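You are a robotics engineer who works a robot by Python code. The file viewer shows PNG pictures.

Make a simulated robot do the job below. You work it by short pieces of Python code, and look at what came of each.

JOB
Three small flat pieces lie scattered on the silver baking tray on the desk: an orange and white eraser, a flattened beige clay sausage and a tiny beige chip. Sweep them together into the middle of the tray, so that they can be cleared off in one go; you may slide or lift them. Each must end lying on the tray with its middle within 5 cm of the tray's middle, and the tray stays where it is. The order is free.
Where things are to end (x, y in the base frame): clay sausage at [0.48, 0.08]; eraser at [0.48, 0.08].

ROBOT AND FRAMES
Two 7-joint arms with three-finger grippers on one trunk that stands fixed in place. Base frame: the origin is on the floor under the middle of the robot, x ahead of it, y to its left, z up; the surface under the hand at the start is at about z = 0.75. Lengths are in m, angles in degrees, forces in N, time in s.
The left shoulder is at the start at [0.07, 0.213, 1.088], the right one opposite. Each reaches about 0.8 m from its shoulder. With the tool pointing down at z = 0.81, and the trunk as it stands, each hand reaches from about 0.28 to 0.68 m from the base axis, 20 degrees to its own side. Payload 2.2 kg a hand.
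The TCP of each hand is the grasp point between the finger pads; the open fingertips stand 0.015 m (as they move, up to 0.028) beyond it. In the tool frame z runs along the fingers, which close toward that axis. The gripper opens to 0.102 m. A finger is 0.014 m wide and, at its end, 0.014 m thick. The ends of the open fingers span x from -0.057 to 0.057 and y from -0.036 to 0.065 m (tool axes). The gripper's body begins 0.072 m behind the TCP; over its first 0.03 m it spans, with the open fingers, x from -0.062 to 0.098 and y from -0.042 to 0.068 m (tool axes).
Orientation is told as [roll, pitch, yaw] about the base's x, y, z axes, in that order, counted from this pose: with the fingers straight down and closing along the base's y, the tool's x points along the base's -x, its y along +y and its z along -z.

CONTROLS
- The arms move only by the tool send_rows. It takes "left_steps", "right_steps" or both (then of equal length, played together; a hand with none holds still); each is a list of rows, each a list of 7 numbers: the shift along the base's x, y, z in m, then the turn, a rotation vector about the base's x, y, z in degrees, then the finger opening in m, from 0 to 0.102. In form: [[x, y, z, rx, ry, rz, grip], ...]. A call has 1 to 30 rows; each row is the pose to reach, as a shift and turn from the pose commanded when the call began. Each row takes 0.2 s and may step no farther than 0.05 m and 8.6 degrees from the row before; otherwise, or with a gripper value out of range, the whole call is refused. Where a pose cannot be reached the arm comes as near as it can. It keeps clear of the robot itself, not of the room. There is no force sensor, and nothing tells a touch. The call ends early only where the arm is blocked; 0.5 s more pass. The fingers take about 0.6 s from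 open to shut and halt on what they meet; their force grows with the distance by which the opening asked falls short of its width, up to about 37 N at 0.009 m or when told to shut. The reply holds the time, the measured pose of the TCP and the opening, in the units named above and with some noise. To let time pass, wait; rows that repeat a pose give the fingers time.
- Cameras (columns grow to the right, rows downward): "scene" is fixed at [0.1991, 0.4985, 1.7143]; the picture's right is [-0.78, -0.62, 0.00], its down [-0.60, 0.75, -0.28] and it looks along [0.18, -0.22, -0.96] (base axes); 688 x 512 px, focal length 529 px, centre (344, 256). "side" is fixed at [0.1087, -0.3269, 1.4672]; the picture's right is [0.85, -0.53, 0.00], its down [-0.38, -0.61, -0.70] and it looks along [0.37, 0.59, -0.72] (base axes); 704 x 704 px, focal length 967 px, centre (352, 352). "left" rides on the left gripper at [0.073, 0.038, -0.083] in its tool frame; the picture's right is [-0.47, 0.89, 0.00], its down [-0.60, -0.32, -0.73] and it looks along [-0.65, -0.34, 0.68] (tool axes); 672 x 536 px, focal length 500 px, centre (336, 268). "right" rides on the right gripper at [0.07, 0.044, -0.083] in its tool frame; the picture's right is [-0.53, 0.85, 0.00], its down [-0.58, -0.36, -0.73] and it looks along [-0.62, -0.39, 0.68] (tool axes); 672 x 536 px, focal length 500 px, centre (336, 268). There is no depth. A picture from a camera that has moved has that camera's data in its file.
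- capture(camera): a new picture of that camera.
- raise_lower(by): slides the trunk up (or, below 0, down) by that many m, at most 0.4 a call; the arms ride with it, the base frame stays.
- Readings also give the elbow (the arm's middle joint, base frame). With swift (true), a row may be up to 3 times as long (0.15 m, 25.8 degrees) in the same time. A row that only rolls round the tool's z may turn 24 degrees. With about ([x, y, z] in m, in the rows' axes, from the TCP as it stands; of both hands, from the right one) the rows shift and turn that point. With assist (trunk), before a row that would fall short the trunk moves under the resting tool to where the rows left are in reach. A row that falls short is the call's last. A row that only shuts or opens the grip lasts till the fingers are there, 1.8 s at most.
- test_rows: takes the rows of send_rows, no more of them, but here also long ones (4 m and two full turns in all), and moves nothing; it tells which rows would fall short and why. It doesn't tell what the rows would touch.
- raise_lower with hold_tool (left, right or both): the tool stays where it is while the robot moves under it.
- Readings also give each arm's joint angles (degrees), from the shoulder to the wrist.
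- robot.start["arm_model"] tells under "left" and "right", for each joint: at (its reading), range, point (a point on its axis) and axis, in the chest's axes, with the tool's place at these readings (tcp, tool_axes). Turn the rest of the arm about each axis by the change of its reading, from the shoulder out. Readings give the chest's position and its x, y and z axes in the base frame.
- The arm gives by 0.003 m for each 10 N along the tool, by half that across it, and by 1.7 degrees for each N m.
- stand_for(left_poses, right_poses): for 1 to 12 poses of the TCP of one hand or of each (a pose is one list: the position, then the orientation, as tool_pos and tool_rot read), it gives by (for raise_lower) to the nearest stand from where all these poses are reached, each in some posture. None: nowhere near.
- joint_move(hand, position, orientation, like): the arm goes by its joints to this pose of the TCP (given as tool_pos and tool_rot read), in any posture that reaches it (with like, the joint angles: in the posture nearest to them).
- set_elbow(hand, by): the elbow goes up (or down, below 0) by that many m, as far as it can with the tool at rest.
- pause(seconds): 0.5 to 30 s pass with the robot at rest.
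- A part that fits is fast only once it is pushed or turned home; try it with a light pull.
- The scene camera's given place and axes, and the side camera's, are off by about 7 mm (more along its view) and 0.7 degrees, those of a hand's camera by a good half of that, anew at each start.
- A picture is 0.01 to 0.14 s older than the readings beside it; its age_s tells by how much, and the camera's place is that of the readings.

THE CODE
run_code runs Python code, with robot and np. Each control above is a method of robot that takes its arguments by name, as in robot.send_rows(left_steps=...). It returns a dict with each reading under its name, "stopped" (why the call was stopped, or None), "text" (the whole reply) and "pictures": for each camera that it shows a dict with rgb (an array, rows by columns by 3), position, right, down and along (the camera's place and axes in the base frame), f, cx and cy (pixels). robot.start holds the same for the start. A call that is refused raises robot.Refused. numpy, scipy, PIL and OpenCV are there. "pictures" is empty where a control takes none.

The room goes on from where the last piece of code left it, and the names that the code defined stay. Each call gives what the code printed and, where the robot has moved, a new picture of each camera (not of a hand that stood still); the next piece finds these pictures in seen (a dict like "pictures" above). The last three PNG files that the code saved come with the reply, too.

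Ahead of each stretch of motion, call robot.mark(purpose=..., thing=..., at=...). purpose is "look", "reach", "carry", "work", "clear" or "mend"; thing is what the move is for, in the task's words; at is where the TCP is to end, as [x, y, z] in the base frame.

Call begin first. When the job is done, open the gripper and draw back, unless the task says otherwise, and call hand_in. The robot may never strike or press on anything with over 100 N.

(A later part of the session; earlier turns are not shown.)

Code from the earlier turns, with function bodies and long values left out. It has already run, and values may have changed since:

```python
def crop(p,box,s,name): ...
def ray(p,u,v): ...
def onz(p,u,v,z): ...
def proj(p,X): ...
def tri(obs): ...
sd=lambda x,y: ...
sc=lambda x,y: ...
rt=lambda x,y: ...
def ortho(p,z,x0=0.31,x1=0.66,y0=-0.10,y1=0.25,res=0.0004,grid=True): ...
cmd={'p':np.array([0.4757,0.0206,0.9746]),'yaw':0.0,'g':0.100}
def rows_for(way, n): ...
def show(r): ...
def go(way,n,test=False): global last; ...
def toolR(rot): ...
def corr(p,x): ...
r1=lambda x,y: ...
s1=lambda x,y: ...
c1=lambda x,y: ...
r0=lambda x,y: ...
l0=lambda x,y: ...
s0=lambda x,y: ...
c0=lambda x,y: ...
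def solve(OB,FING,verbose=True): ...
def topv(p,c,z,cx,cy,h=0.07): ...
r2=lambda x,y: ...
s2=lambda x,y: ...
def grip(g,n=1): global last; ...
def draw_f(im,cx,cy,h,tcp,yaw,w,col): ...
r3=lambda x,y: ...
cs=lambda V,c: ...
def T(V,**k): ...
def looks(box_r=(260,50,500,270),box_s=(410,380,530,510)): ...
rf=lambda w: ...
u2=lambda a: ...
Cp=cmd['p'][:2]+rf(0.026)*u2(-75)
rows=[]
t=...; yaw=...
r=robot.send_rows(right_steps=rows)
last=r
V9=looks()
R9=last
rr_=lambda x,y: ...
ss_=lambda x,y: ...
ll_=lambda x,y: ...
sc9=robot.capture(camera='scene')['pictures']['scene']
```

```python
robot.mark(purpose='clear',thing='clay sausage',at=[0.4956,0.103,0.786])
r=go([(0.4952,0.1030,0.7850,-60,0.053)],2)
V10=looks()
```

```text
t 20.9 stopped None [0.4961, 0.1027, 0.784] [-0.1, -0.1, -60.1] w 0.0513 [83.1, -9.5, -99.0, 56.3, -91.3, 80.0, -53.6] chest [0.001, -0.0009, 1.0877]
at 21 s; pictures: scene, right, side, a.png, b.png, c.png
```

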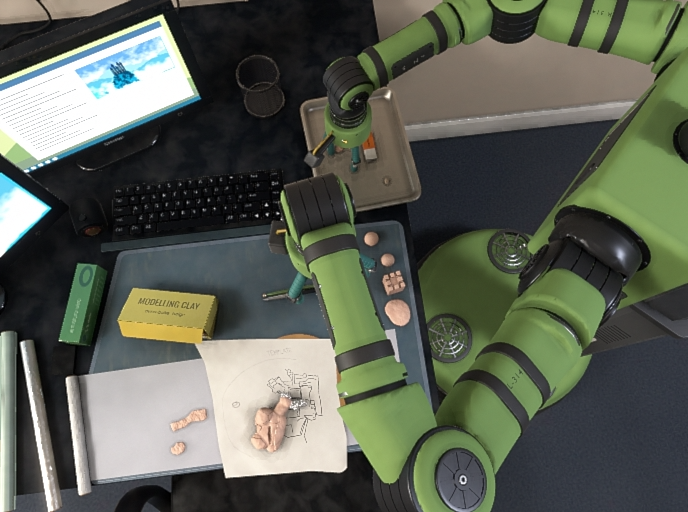

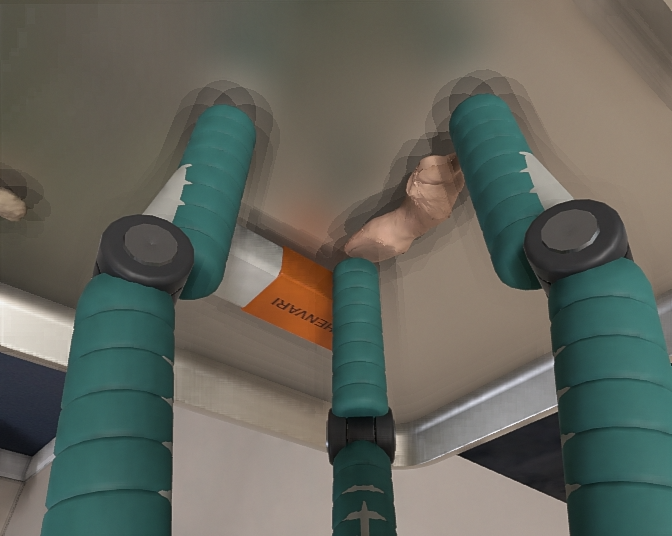

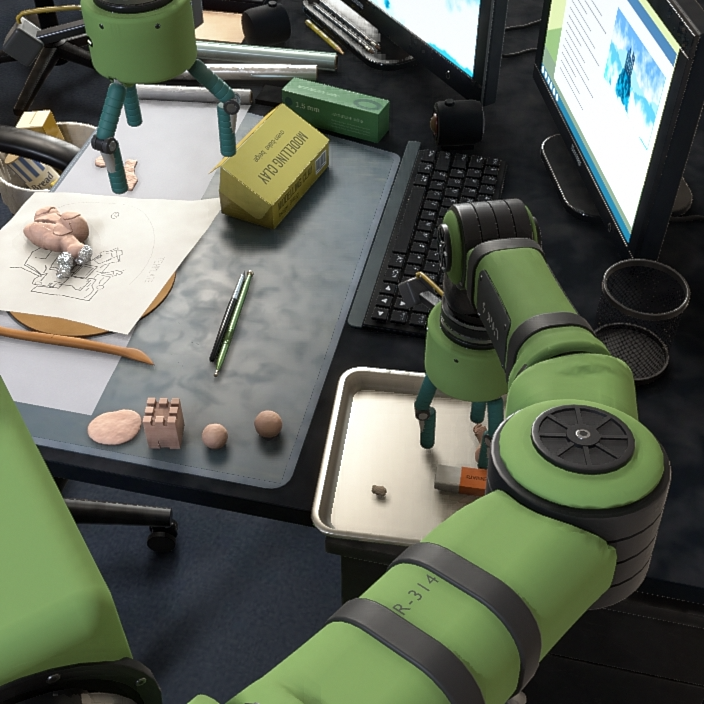

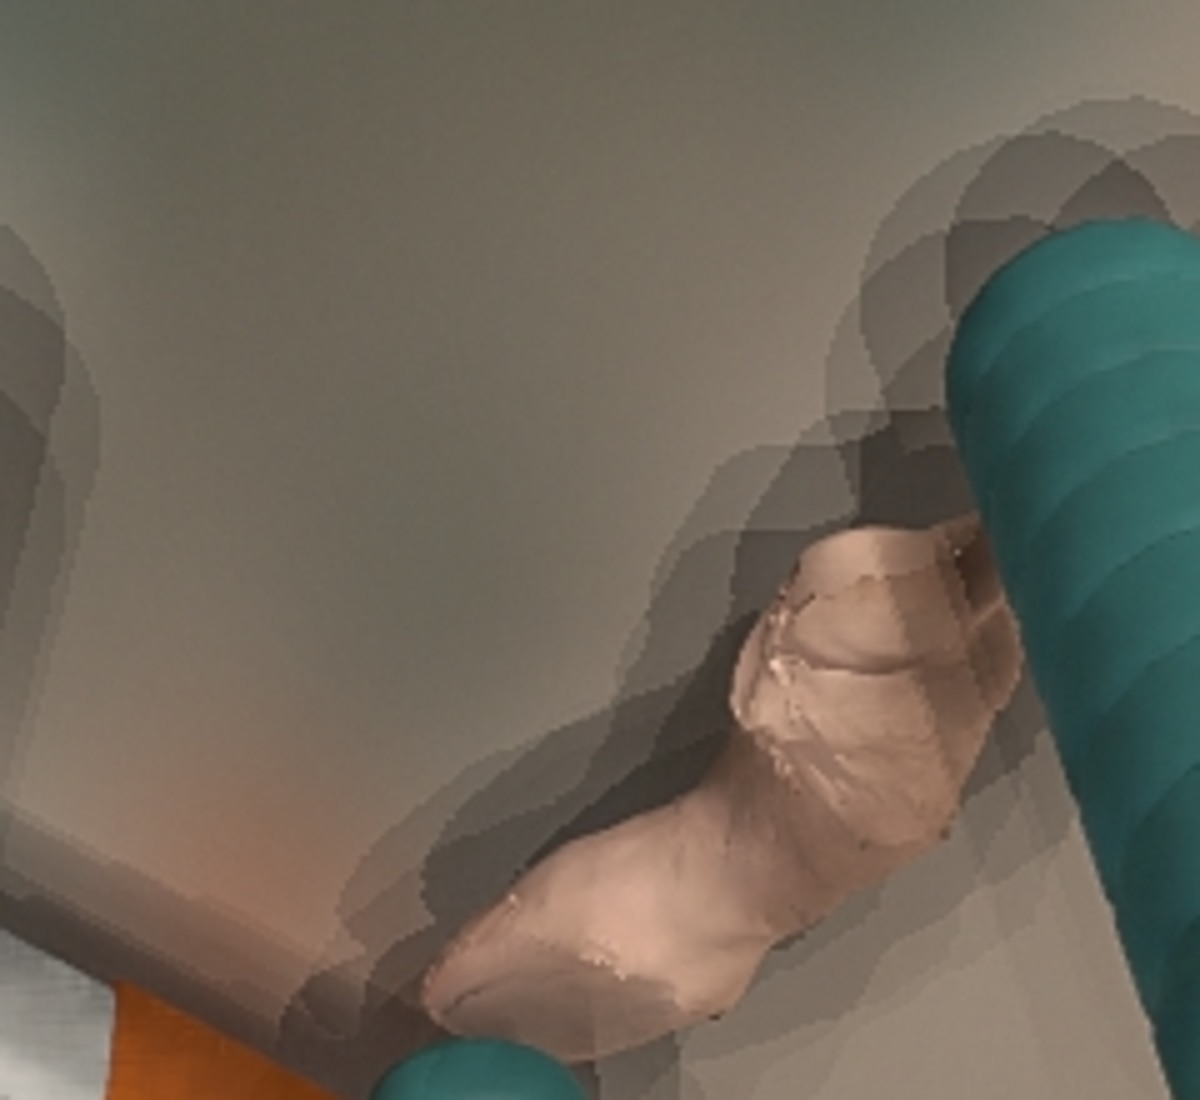

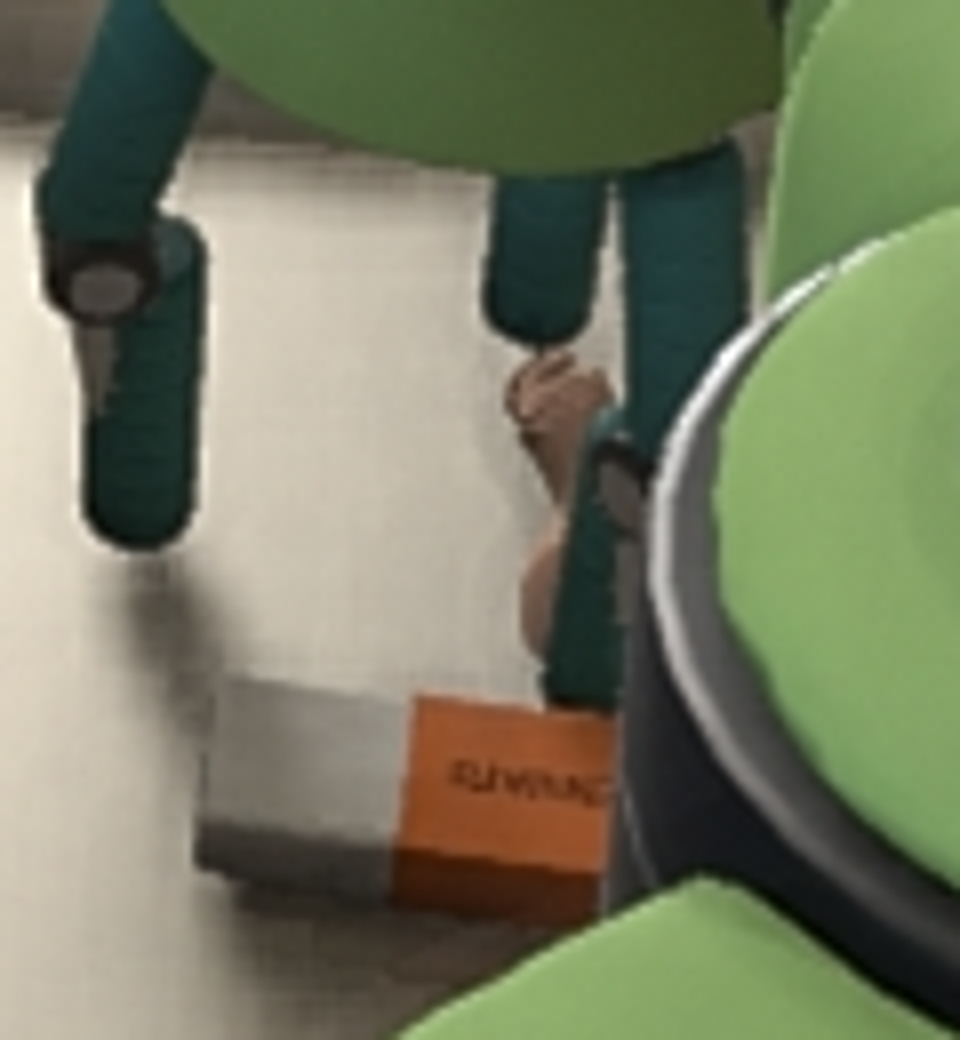

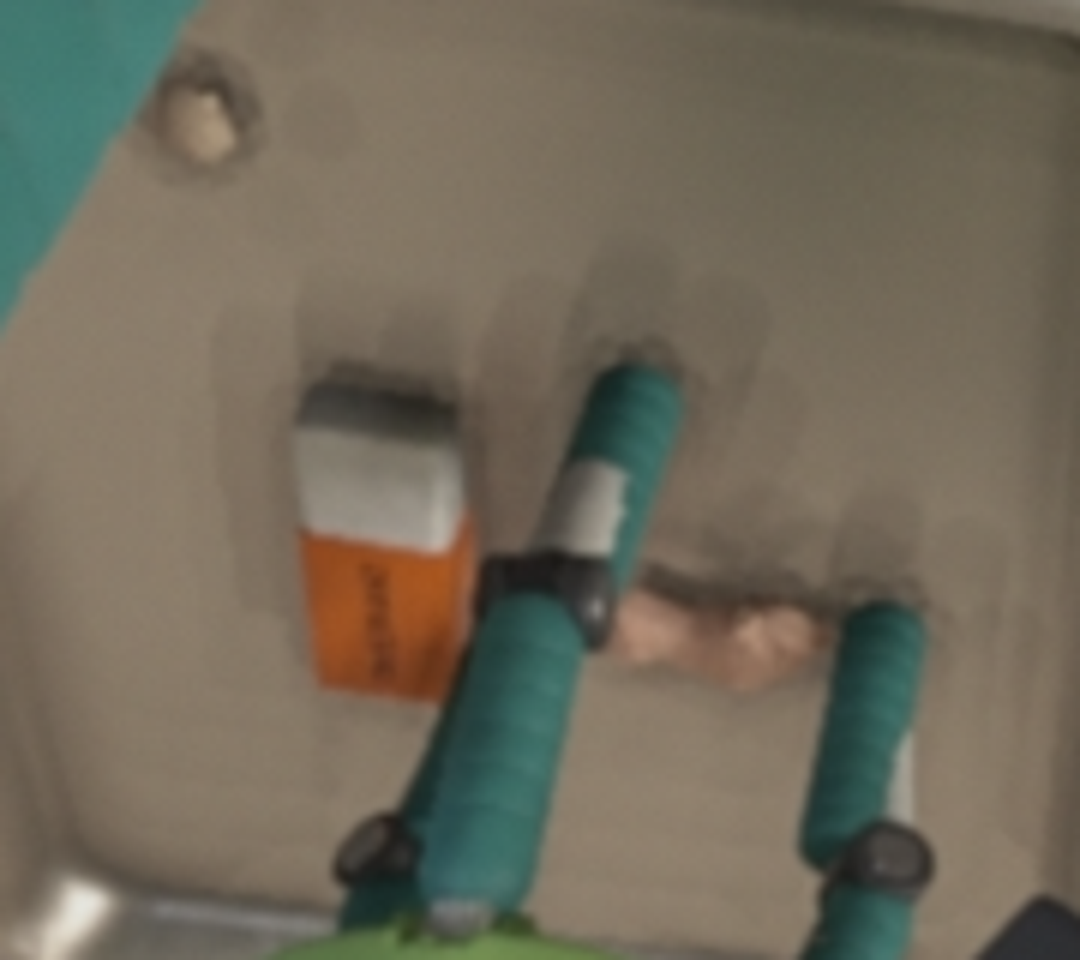

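```python
robot.mark(purpose='clear',thing='clay sausage',at=[0.494,0.104,0.812])
r=go([(0.4940,0.1040,0.812,-60,0.053)],4)
V11=looks((260,30,540,260),(420,380,540,510)); R11=last
```

```text
t 22.2 stopped None [0.4938, 0.1034, 0.8111] [0.0, -0.1, -60.1] w 0.0513 [86.0, -8.7, -97.3, 58.7, -89.9, 82.4, -52.3] chest [0.001, -0.0008, 1.0877]
at 22 s; pictures: scene, right, side, a.png, b.png, c.png
```

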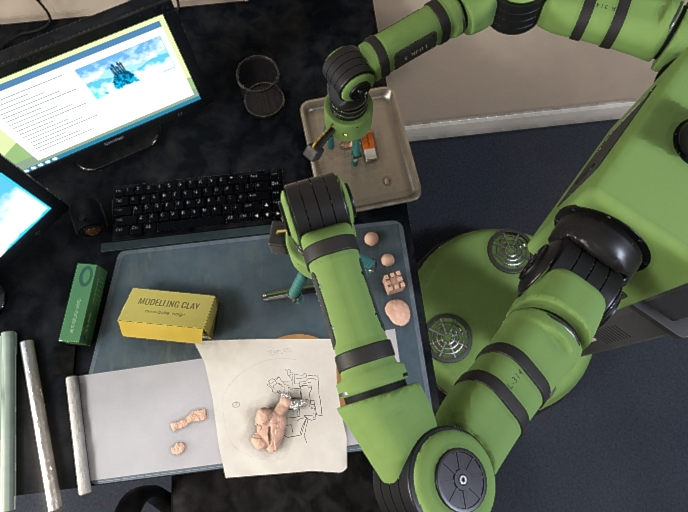

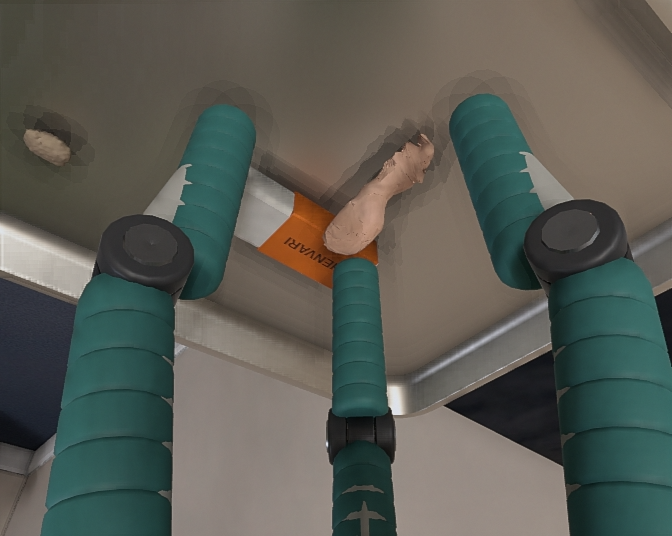

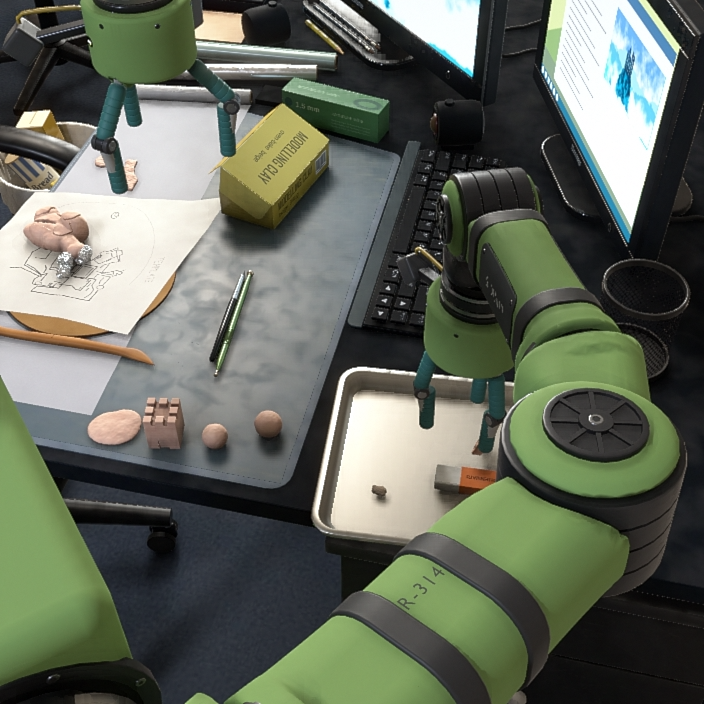

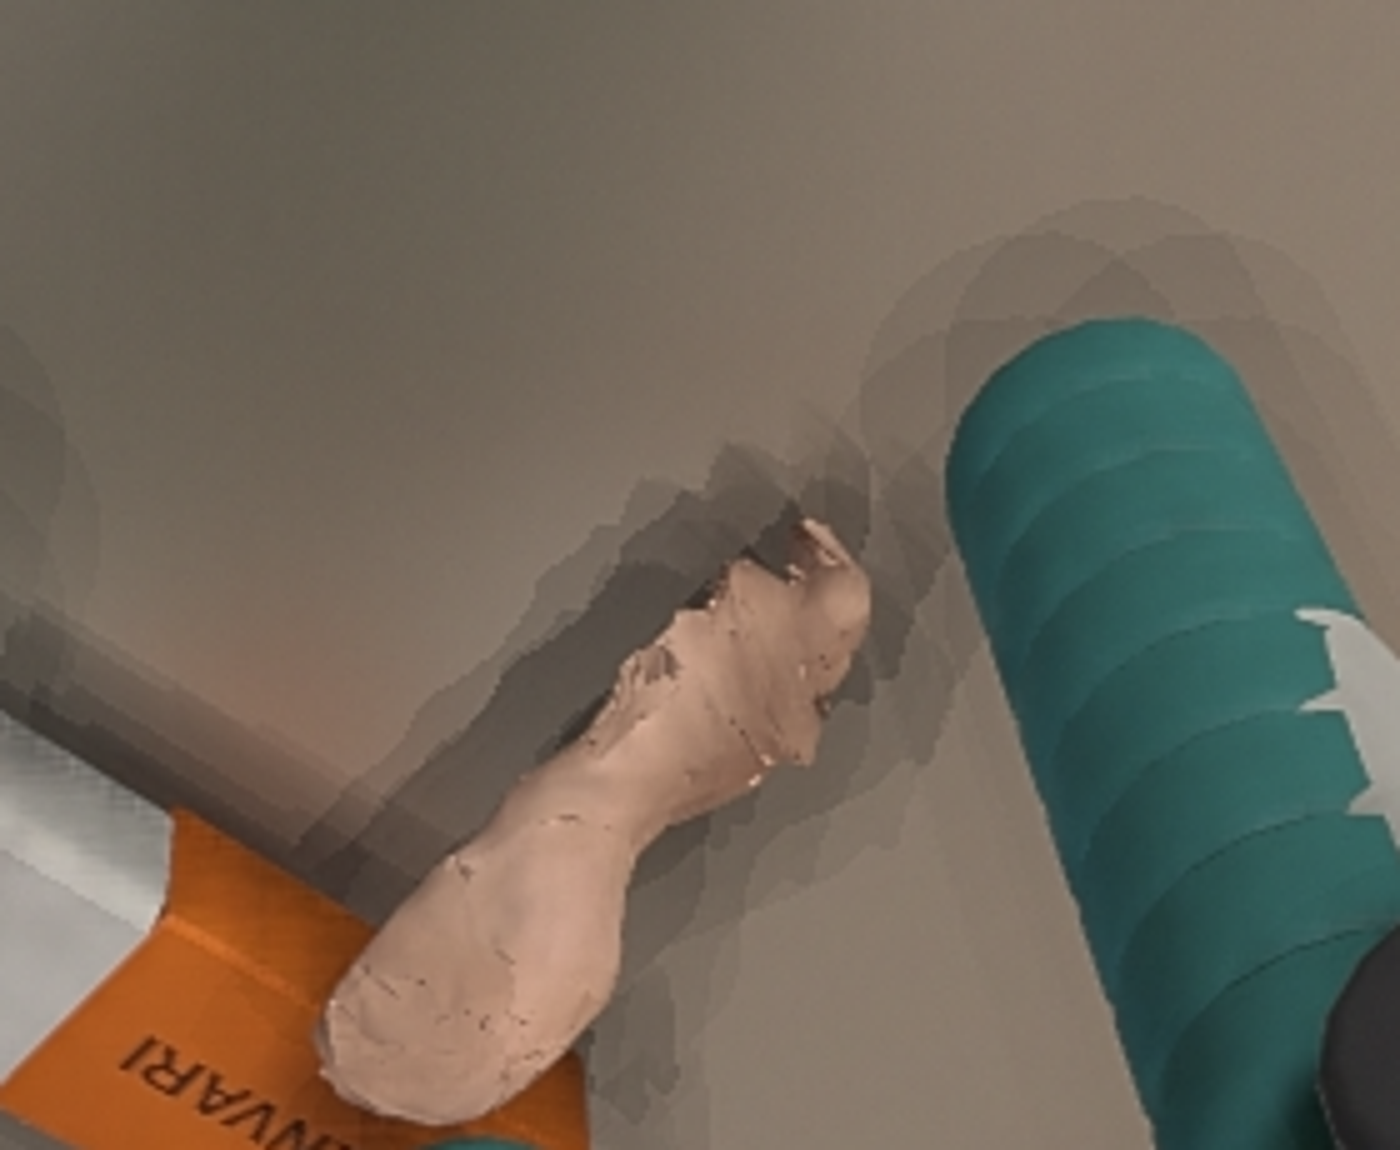

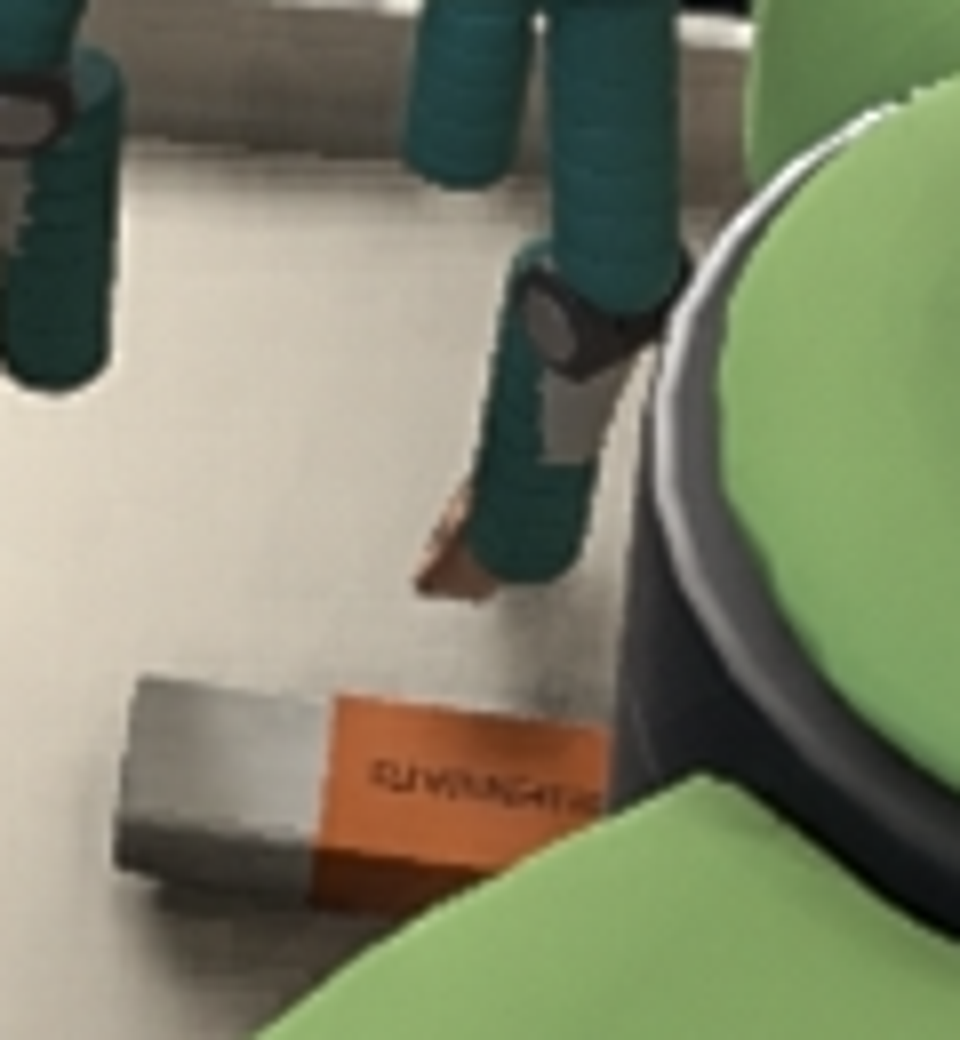

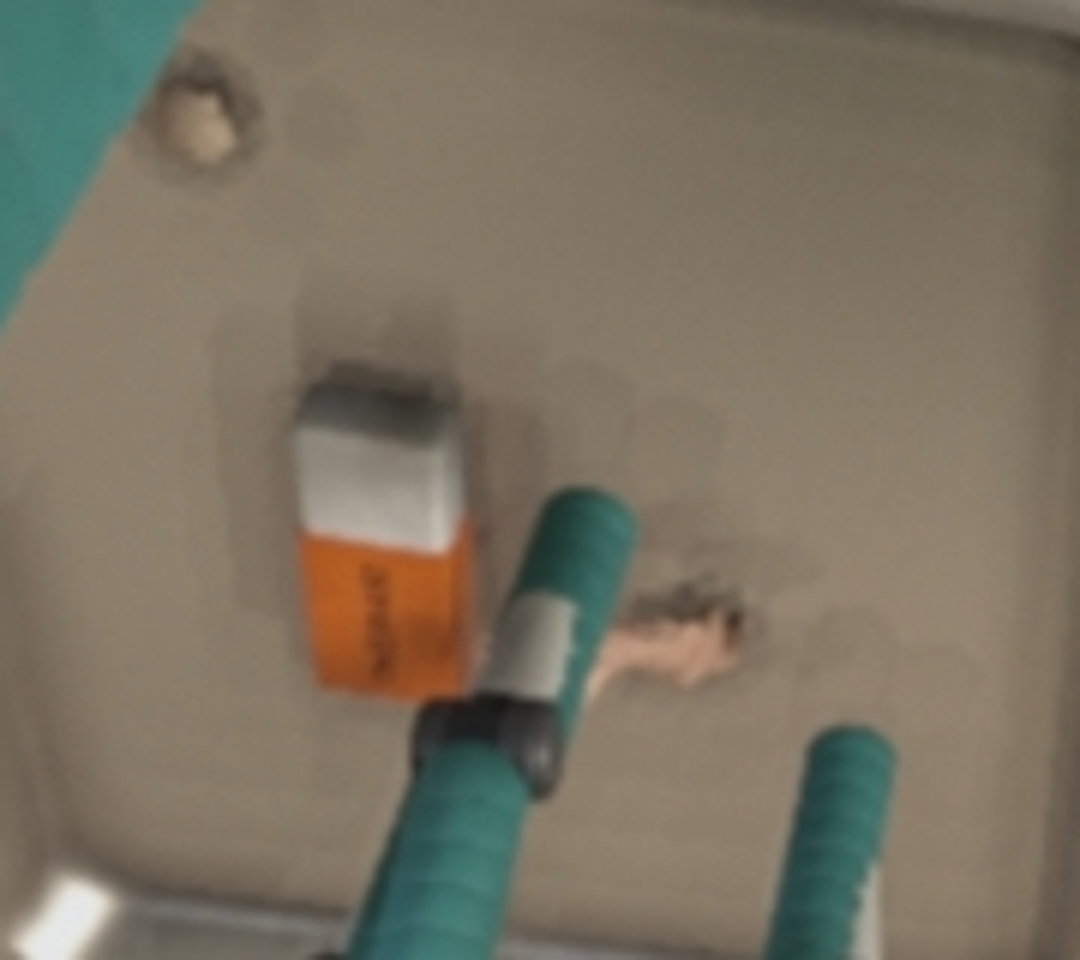

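```python
sc11=robot.capture(camera='scene')['pictures']['scene']
robot.mark(purpose='mend',thing='clay sausage',at=[0.494,0.104,0.812])
r=robot.pause(seconds=3); show(r); last=r
V12=looks((260,30,540,300),(420,380,540,510)); R12=last
```

```text
t 25.2 stopped None [0.4937, 0.1035, 0.811] [-0.1, -0.1, -60.1] w 0.0513 [86.0, -8.7, -97.3, 58.7, -89.9, 82.4, -52.4] chest [0.001, -0.0008, 1.0877]
at 25 s; pictures: scene, side, a.png, b.png, c.png
```

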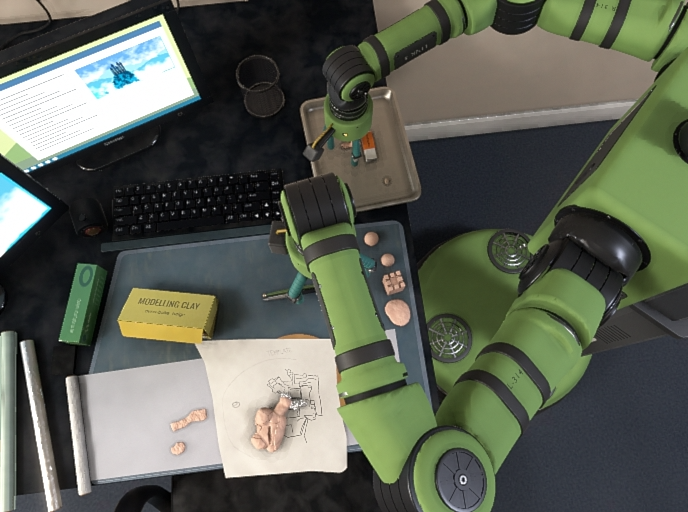

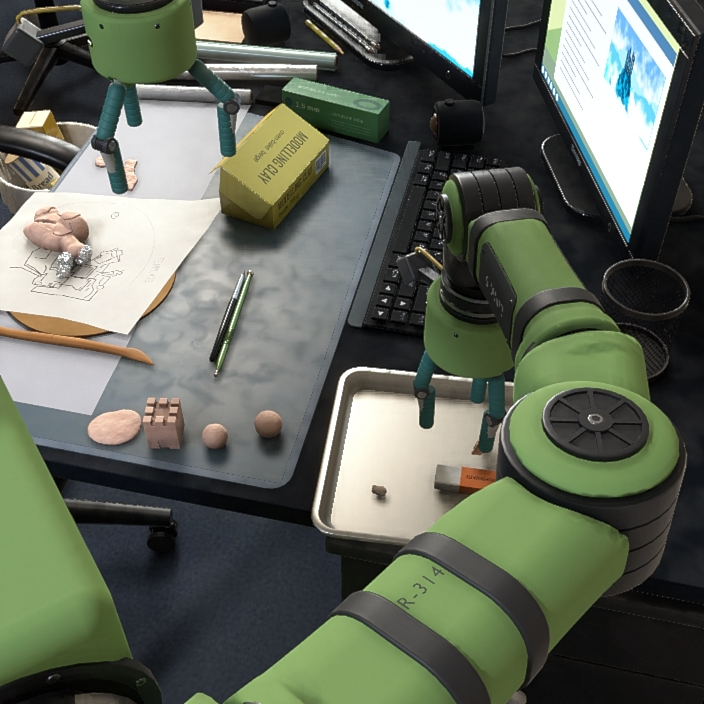

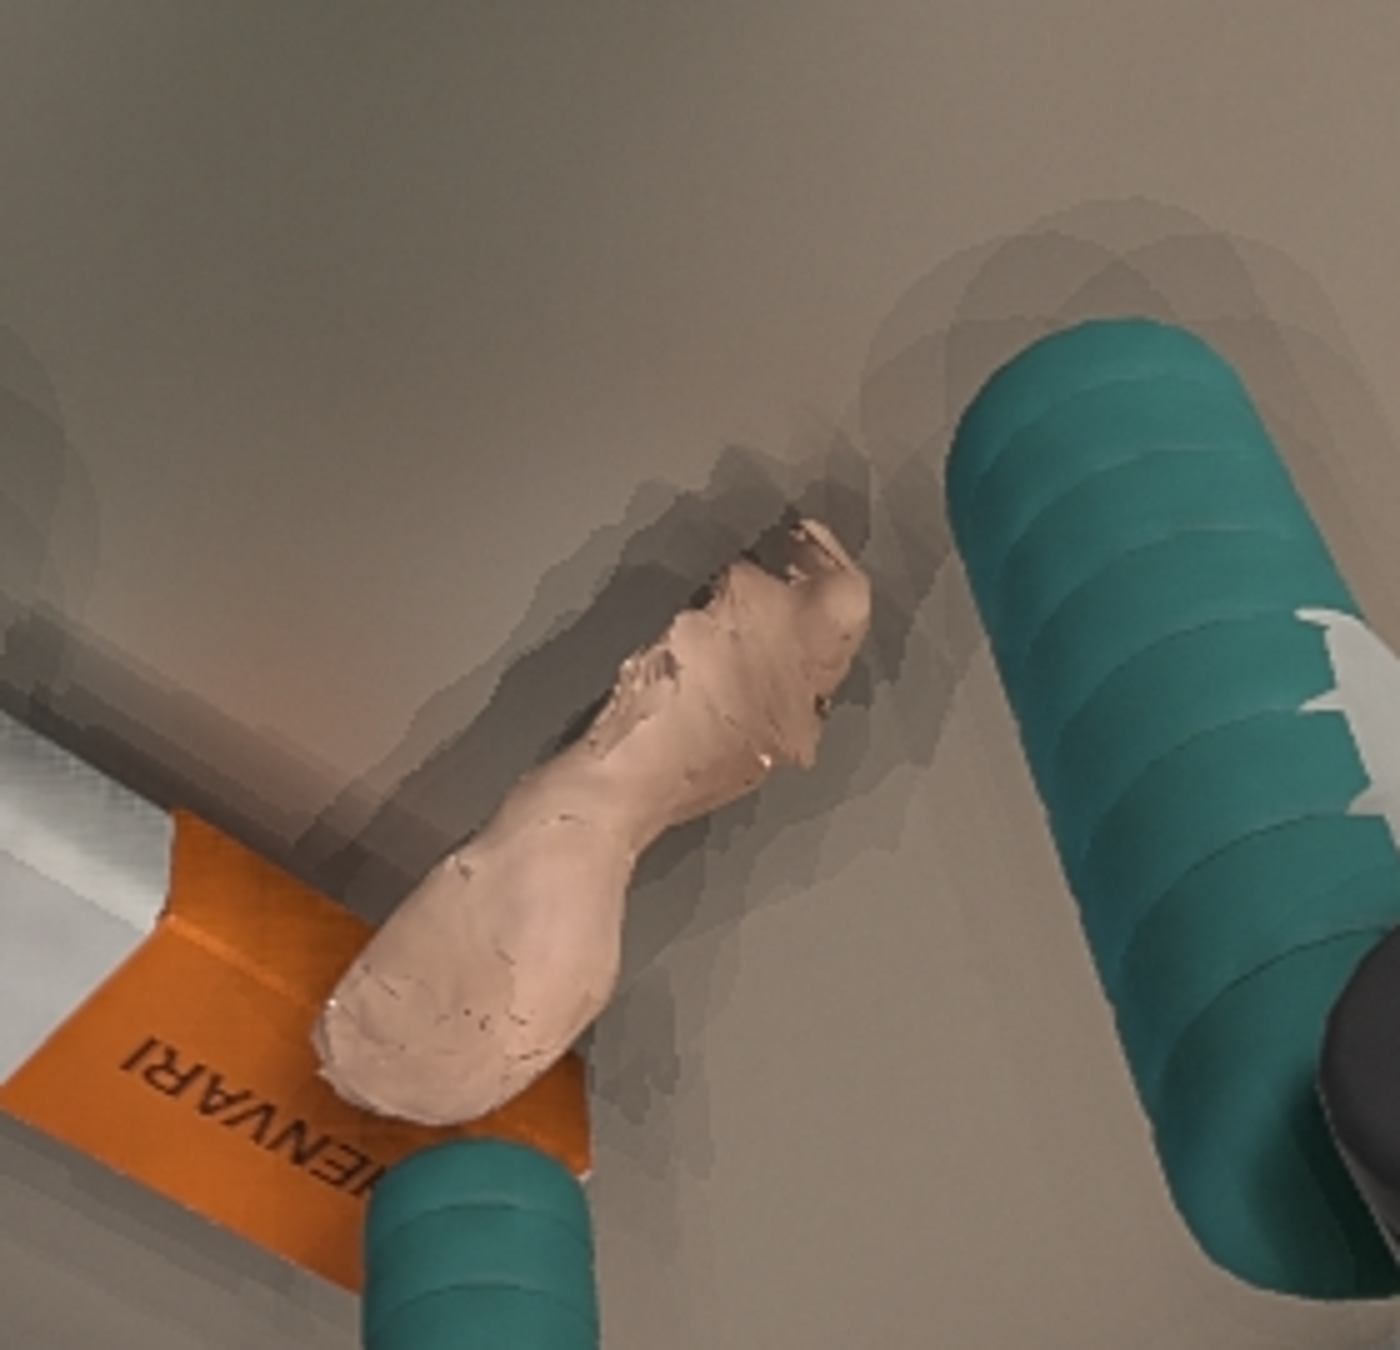

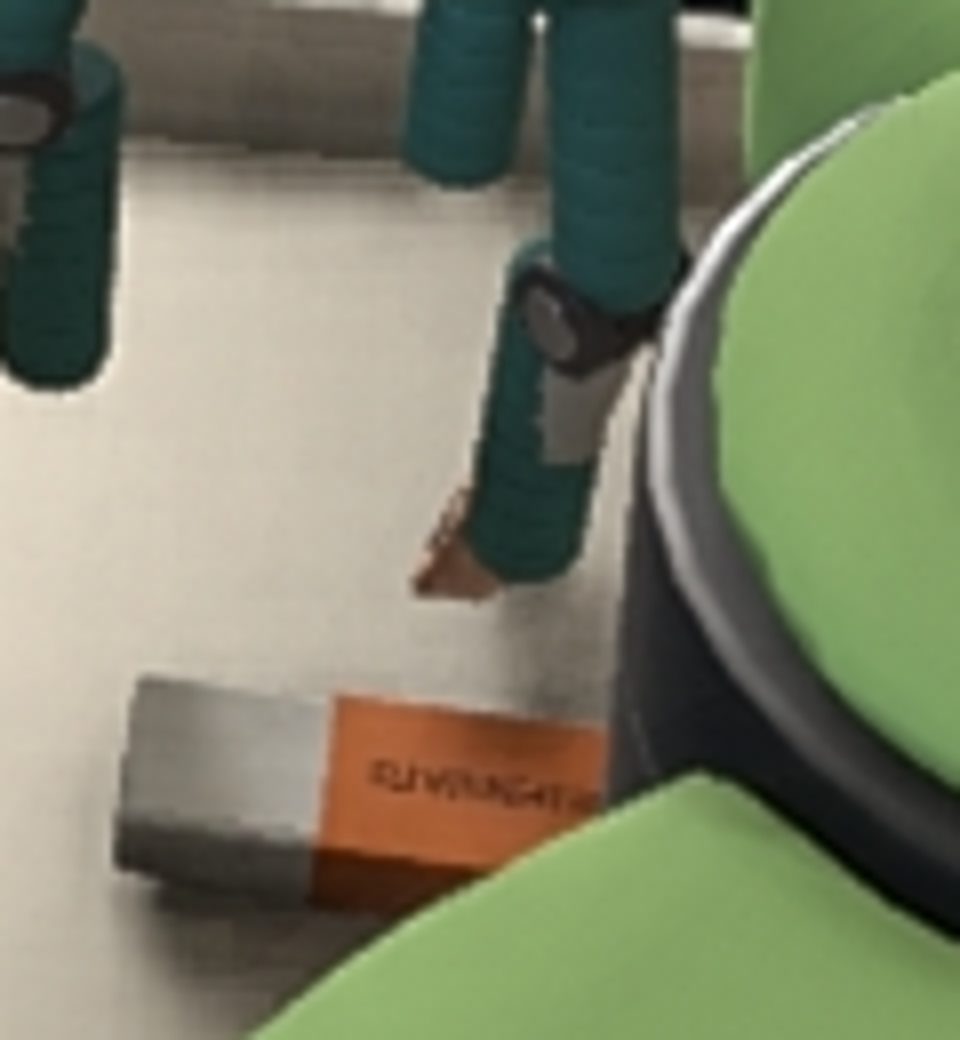

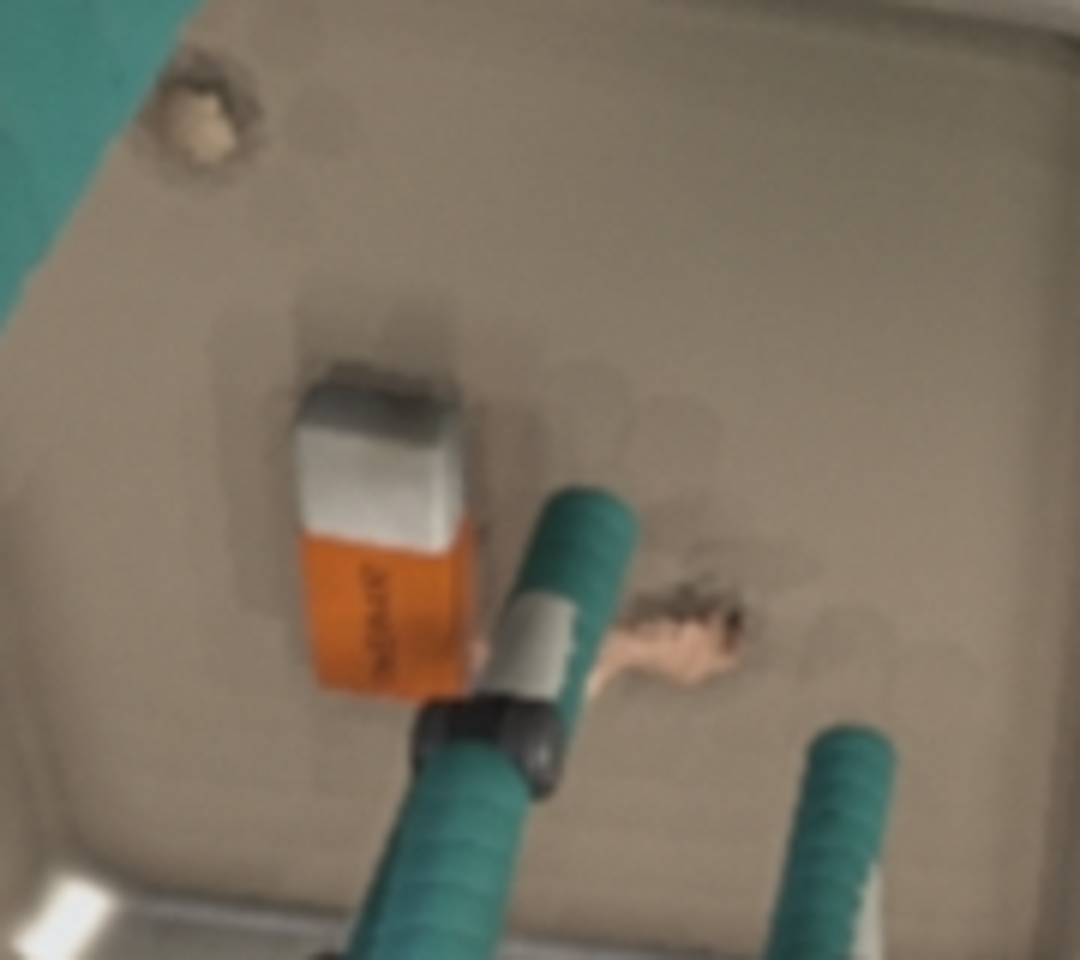

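```python
V12['scene']=robot.capture(camera='scene')['pictures']['scene']
rr_=lambda x,y:(260+x/5-.5,30+y/5-.5)
ss_=lambda x,y:(420+x/8-.5,380+y/8-.5)
print('head corner',T(V12,right=rr_(318,1040),side=ss_(416,588),left=ll_(474,655)))
print('thin end',T(V12,right=rr_(812,524),left=ll_(735,612)))
print('knob corner',T(V12,right=rr_(805,765),left=ll_(690,685)))
print('neck',T(V12,right=rr_(600,800),left=ll_(620,650)))
for a in (90,210,330):
    rr=0.0319+(R12['right_gripper_width']-0.0481)/2
    X=np.array(R12['right_tool_pos'])+toolR(R12['right_tool_rot'])@np.array([rr*np.cos(np.radians(a)),rr*np.sin(np.radians(a)),0.020]);print(a,X.round(4))
crop(V12['scene'],(315,120,395,190),12,'a.png')
crop(V12['right'],(310,200,410,300),10,'b.png')
crop(V12['left'],(120,250,200,310),12,'c.png')
```

```text
head corner (array([0.4849, 0.077 , 0.7801]), [[1.4, 2.4], [-0.1, -0.3], [0.1, -1.0]])
thin end (array([0.5159, 0.096 , 0.7549]), [[-1.2, 2.9], [0.9, -0.3]])
knob corner (array([0.5146, 0.0905, 0.7701]), [[0.2, -1.0], [-0.3, 0.2]])
neck (array([0.5021, 0.0882, 0.771 ]), [[-0.3, 1.3], [0.4, -0.2]])
90 [0.5227 0.1202 0.7909]
210 [0.4936 0.07   0.7911]
330 [0.4647 0.1203 0.791 ]
at 25 s; pictures: a.png, b.png, c.png
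```

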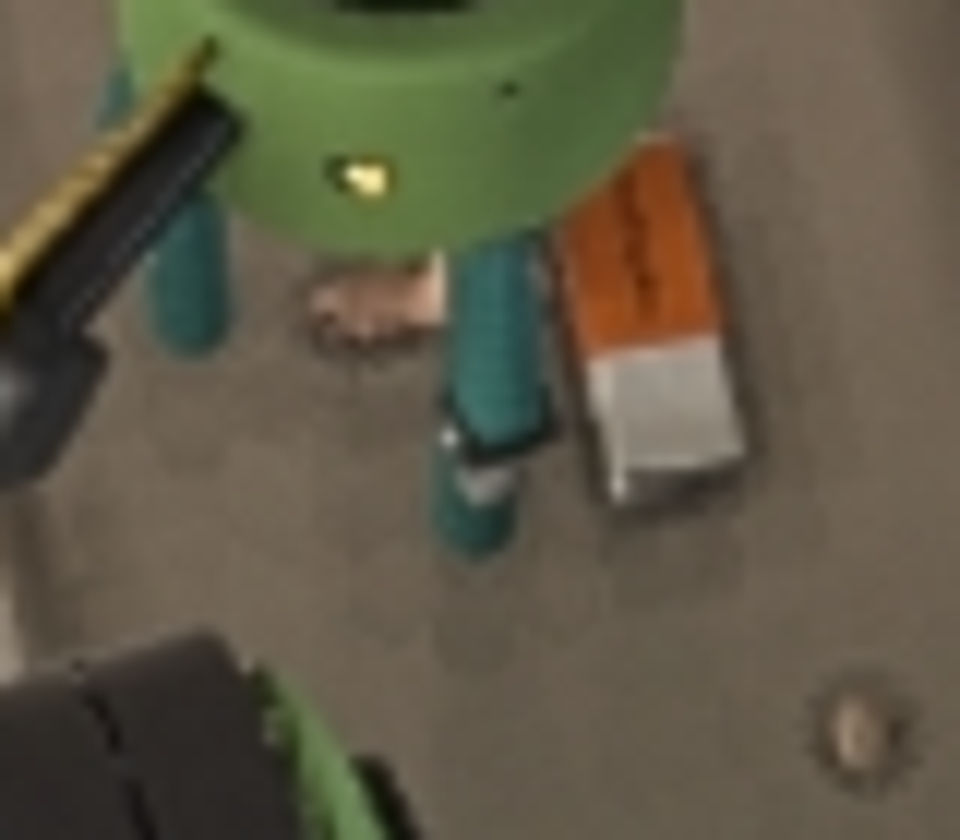

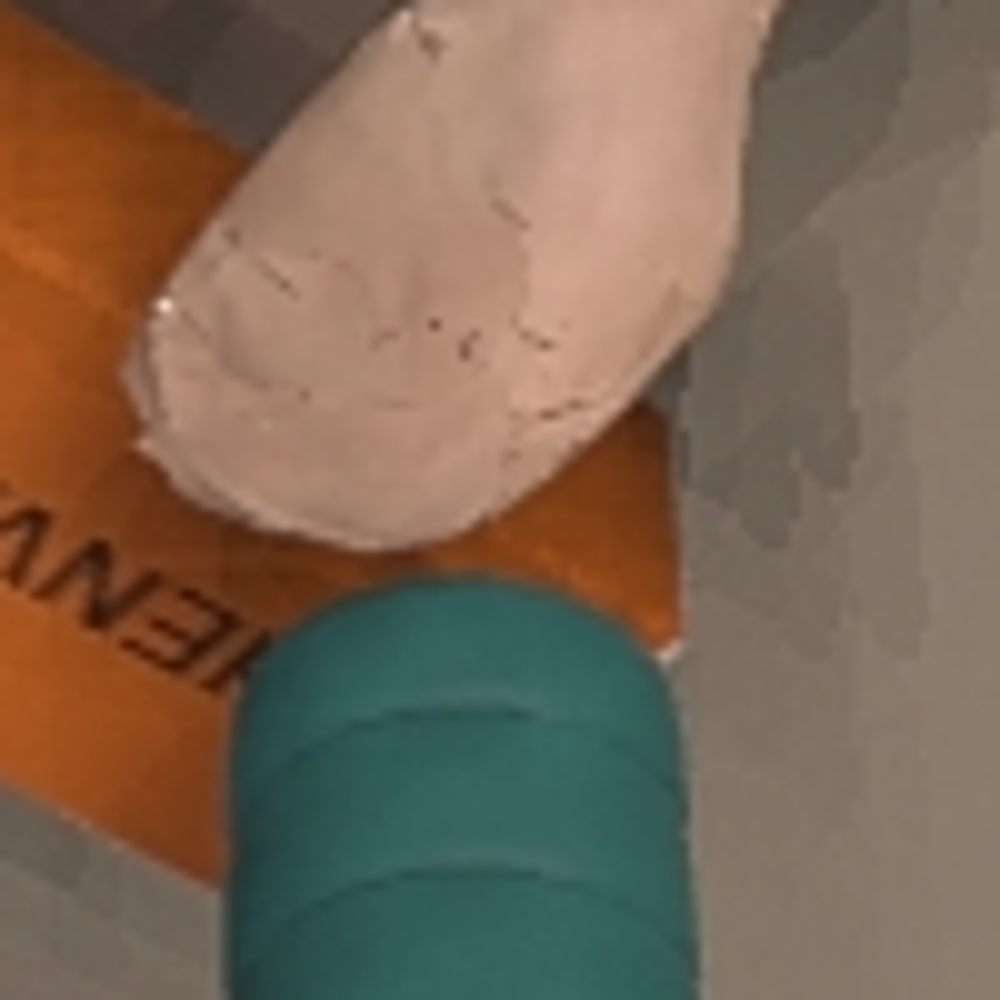

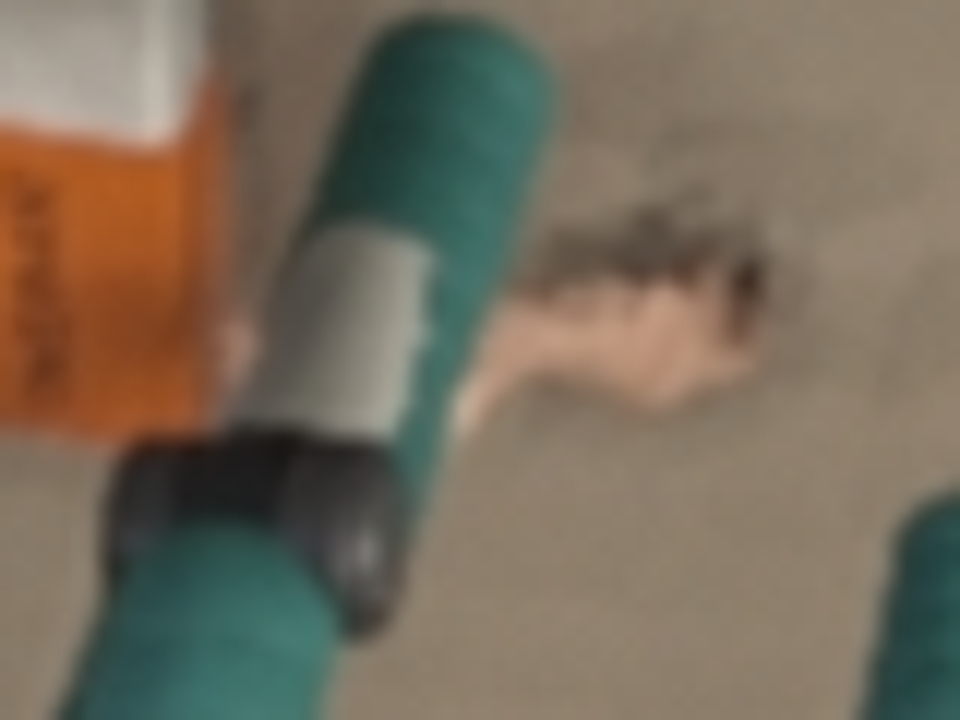

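```python
m=np.array([0.655,0.756]); n=np.array([0.756,-0.655])
p0=cmd['p'][:2].copy(); p1=p0-0.002*m; p2=p0-0.020*m
robot.mark(purpose='mend',thing='clay sausage',at=[float(p2[0]),float(p2[1]),0.7965])
r=go([(*p0,0.7995,-60,0.053),(*(p0-0.004*m),0.7962,-60,0.053),(*p2,0.7962,-60,0.053)],8)
V13=looks((260,60,540,330),(400,380,520,510)); R13=last
```

```text
t 27.1 stopped None [0.4817, 0.0873, 0.7969] [0.0, -0.1, -60.1] w 0.0513 [84.9, -4.4, -98.7, 66.4, -91.4, 80.5, -48.6] chest [0.0009, -0.0009, 1.0877]
at 27 s; pictures: scene, right, side, a.png, b.png, c.png
```

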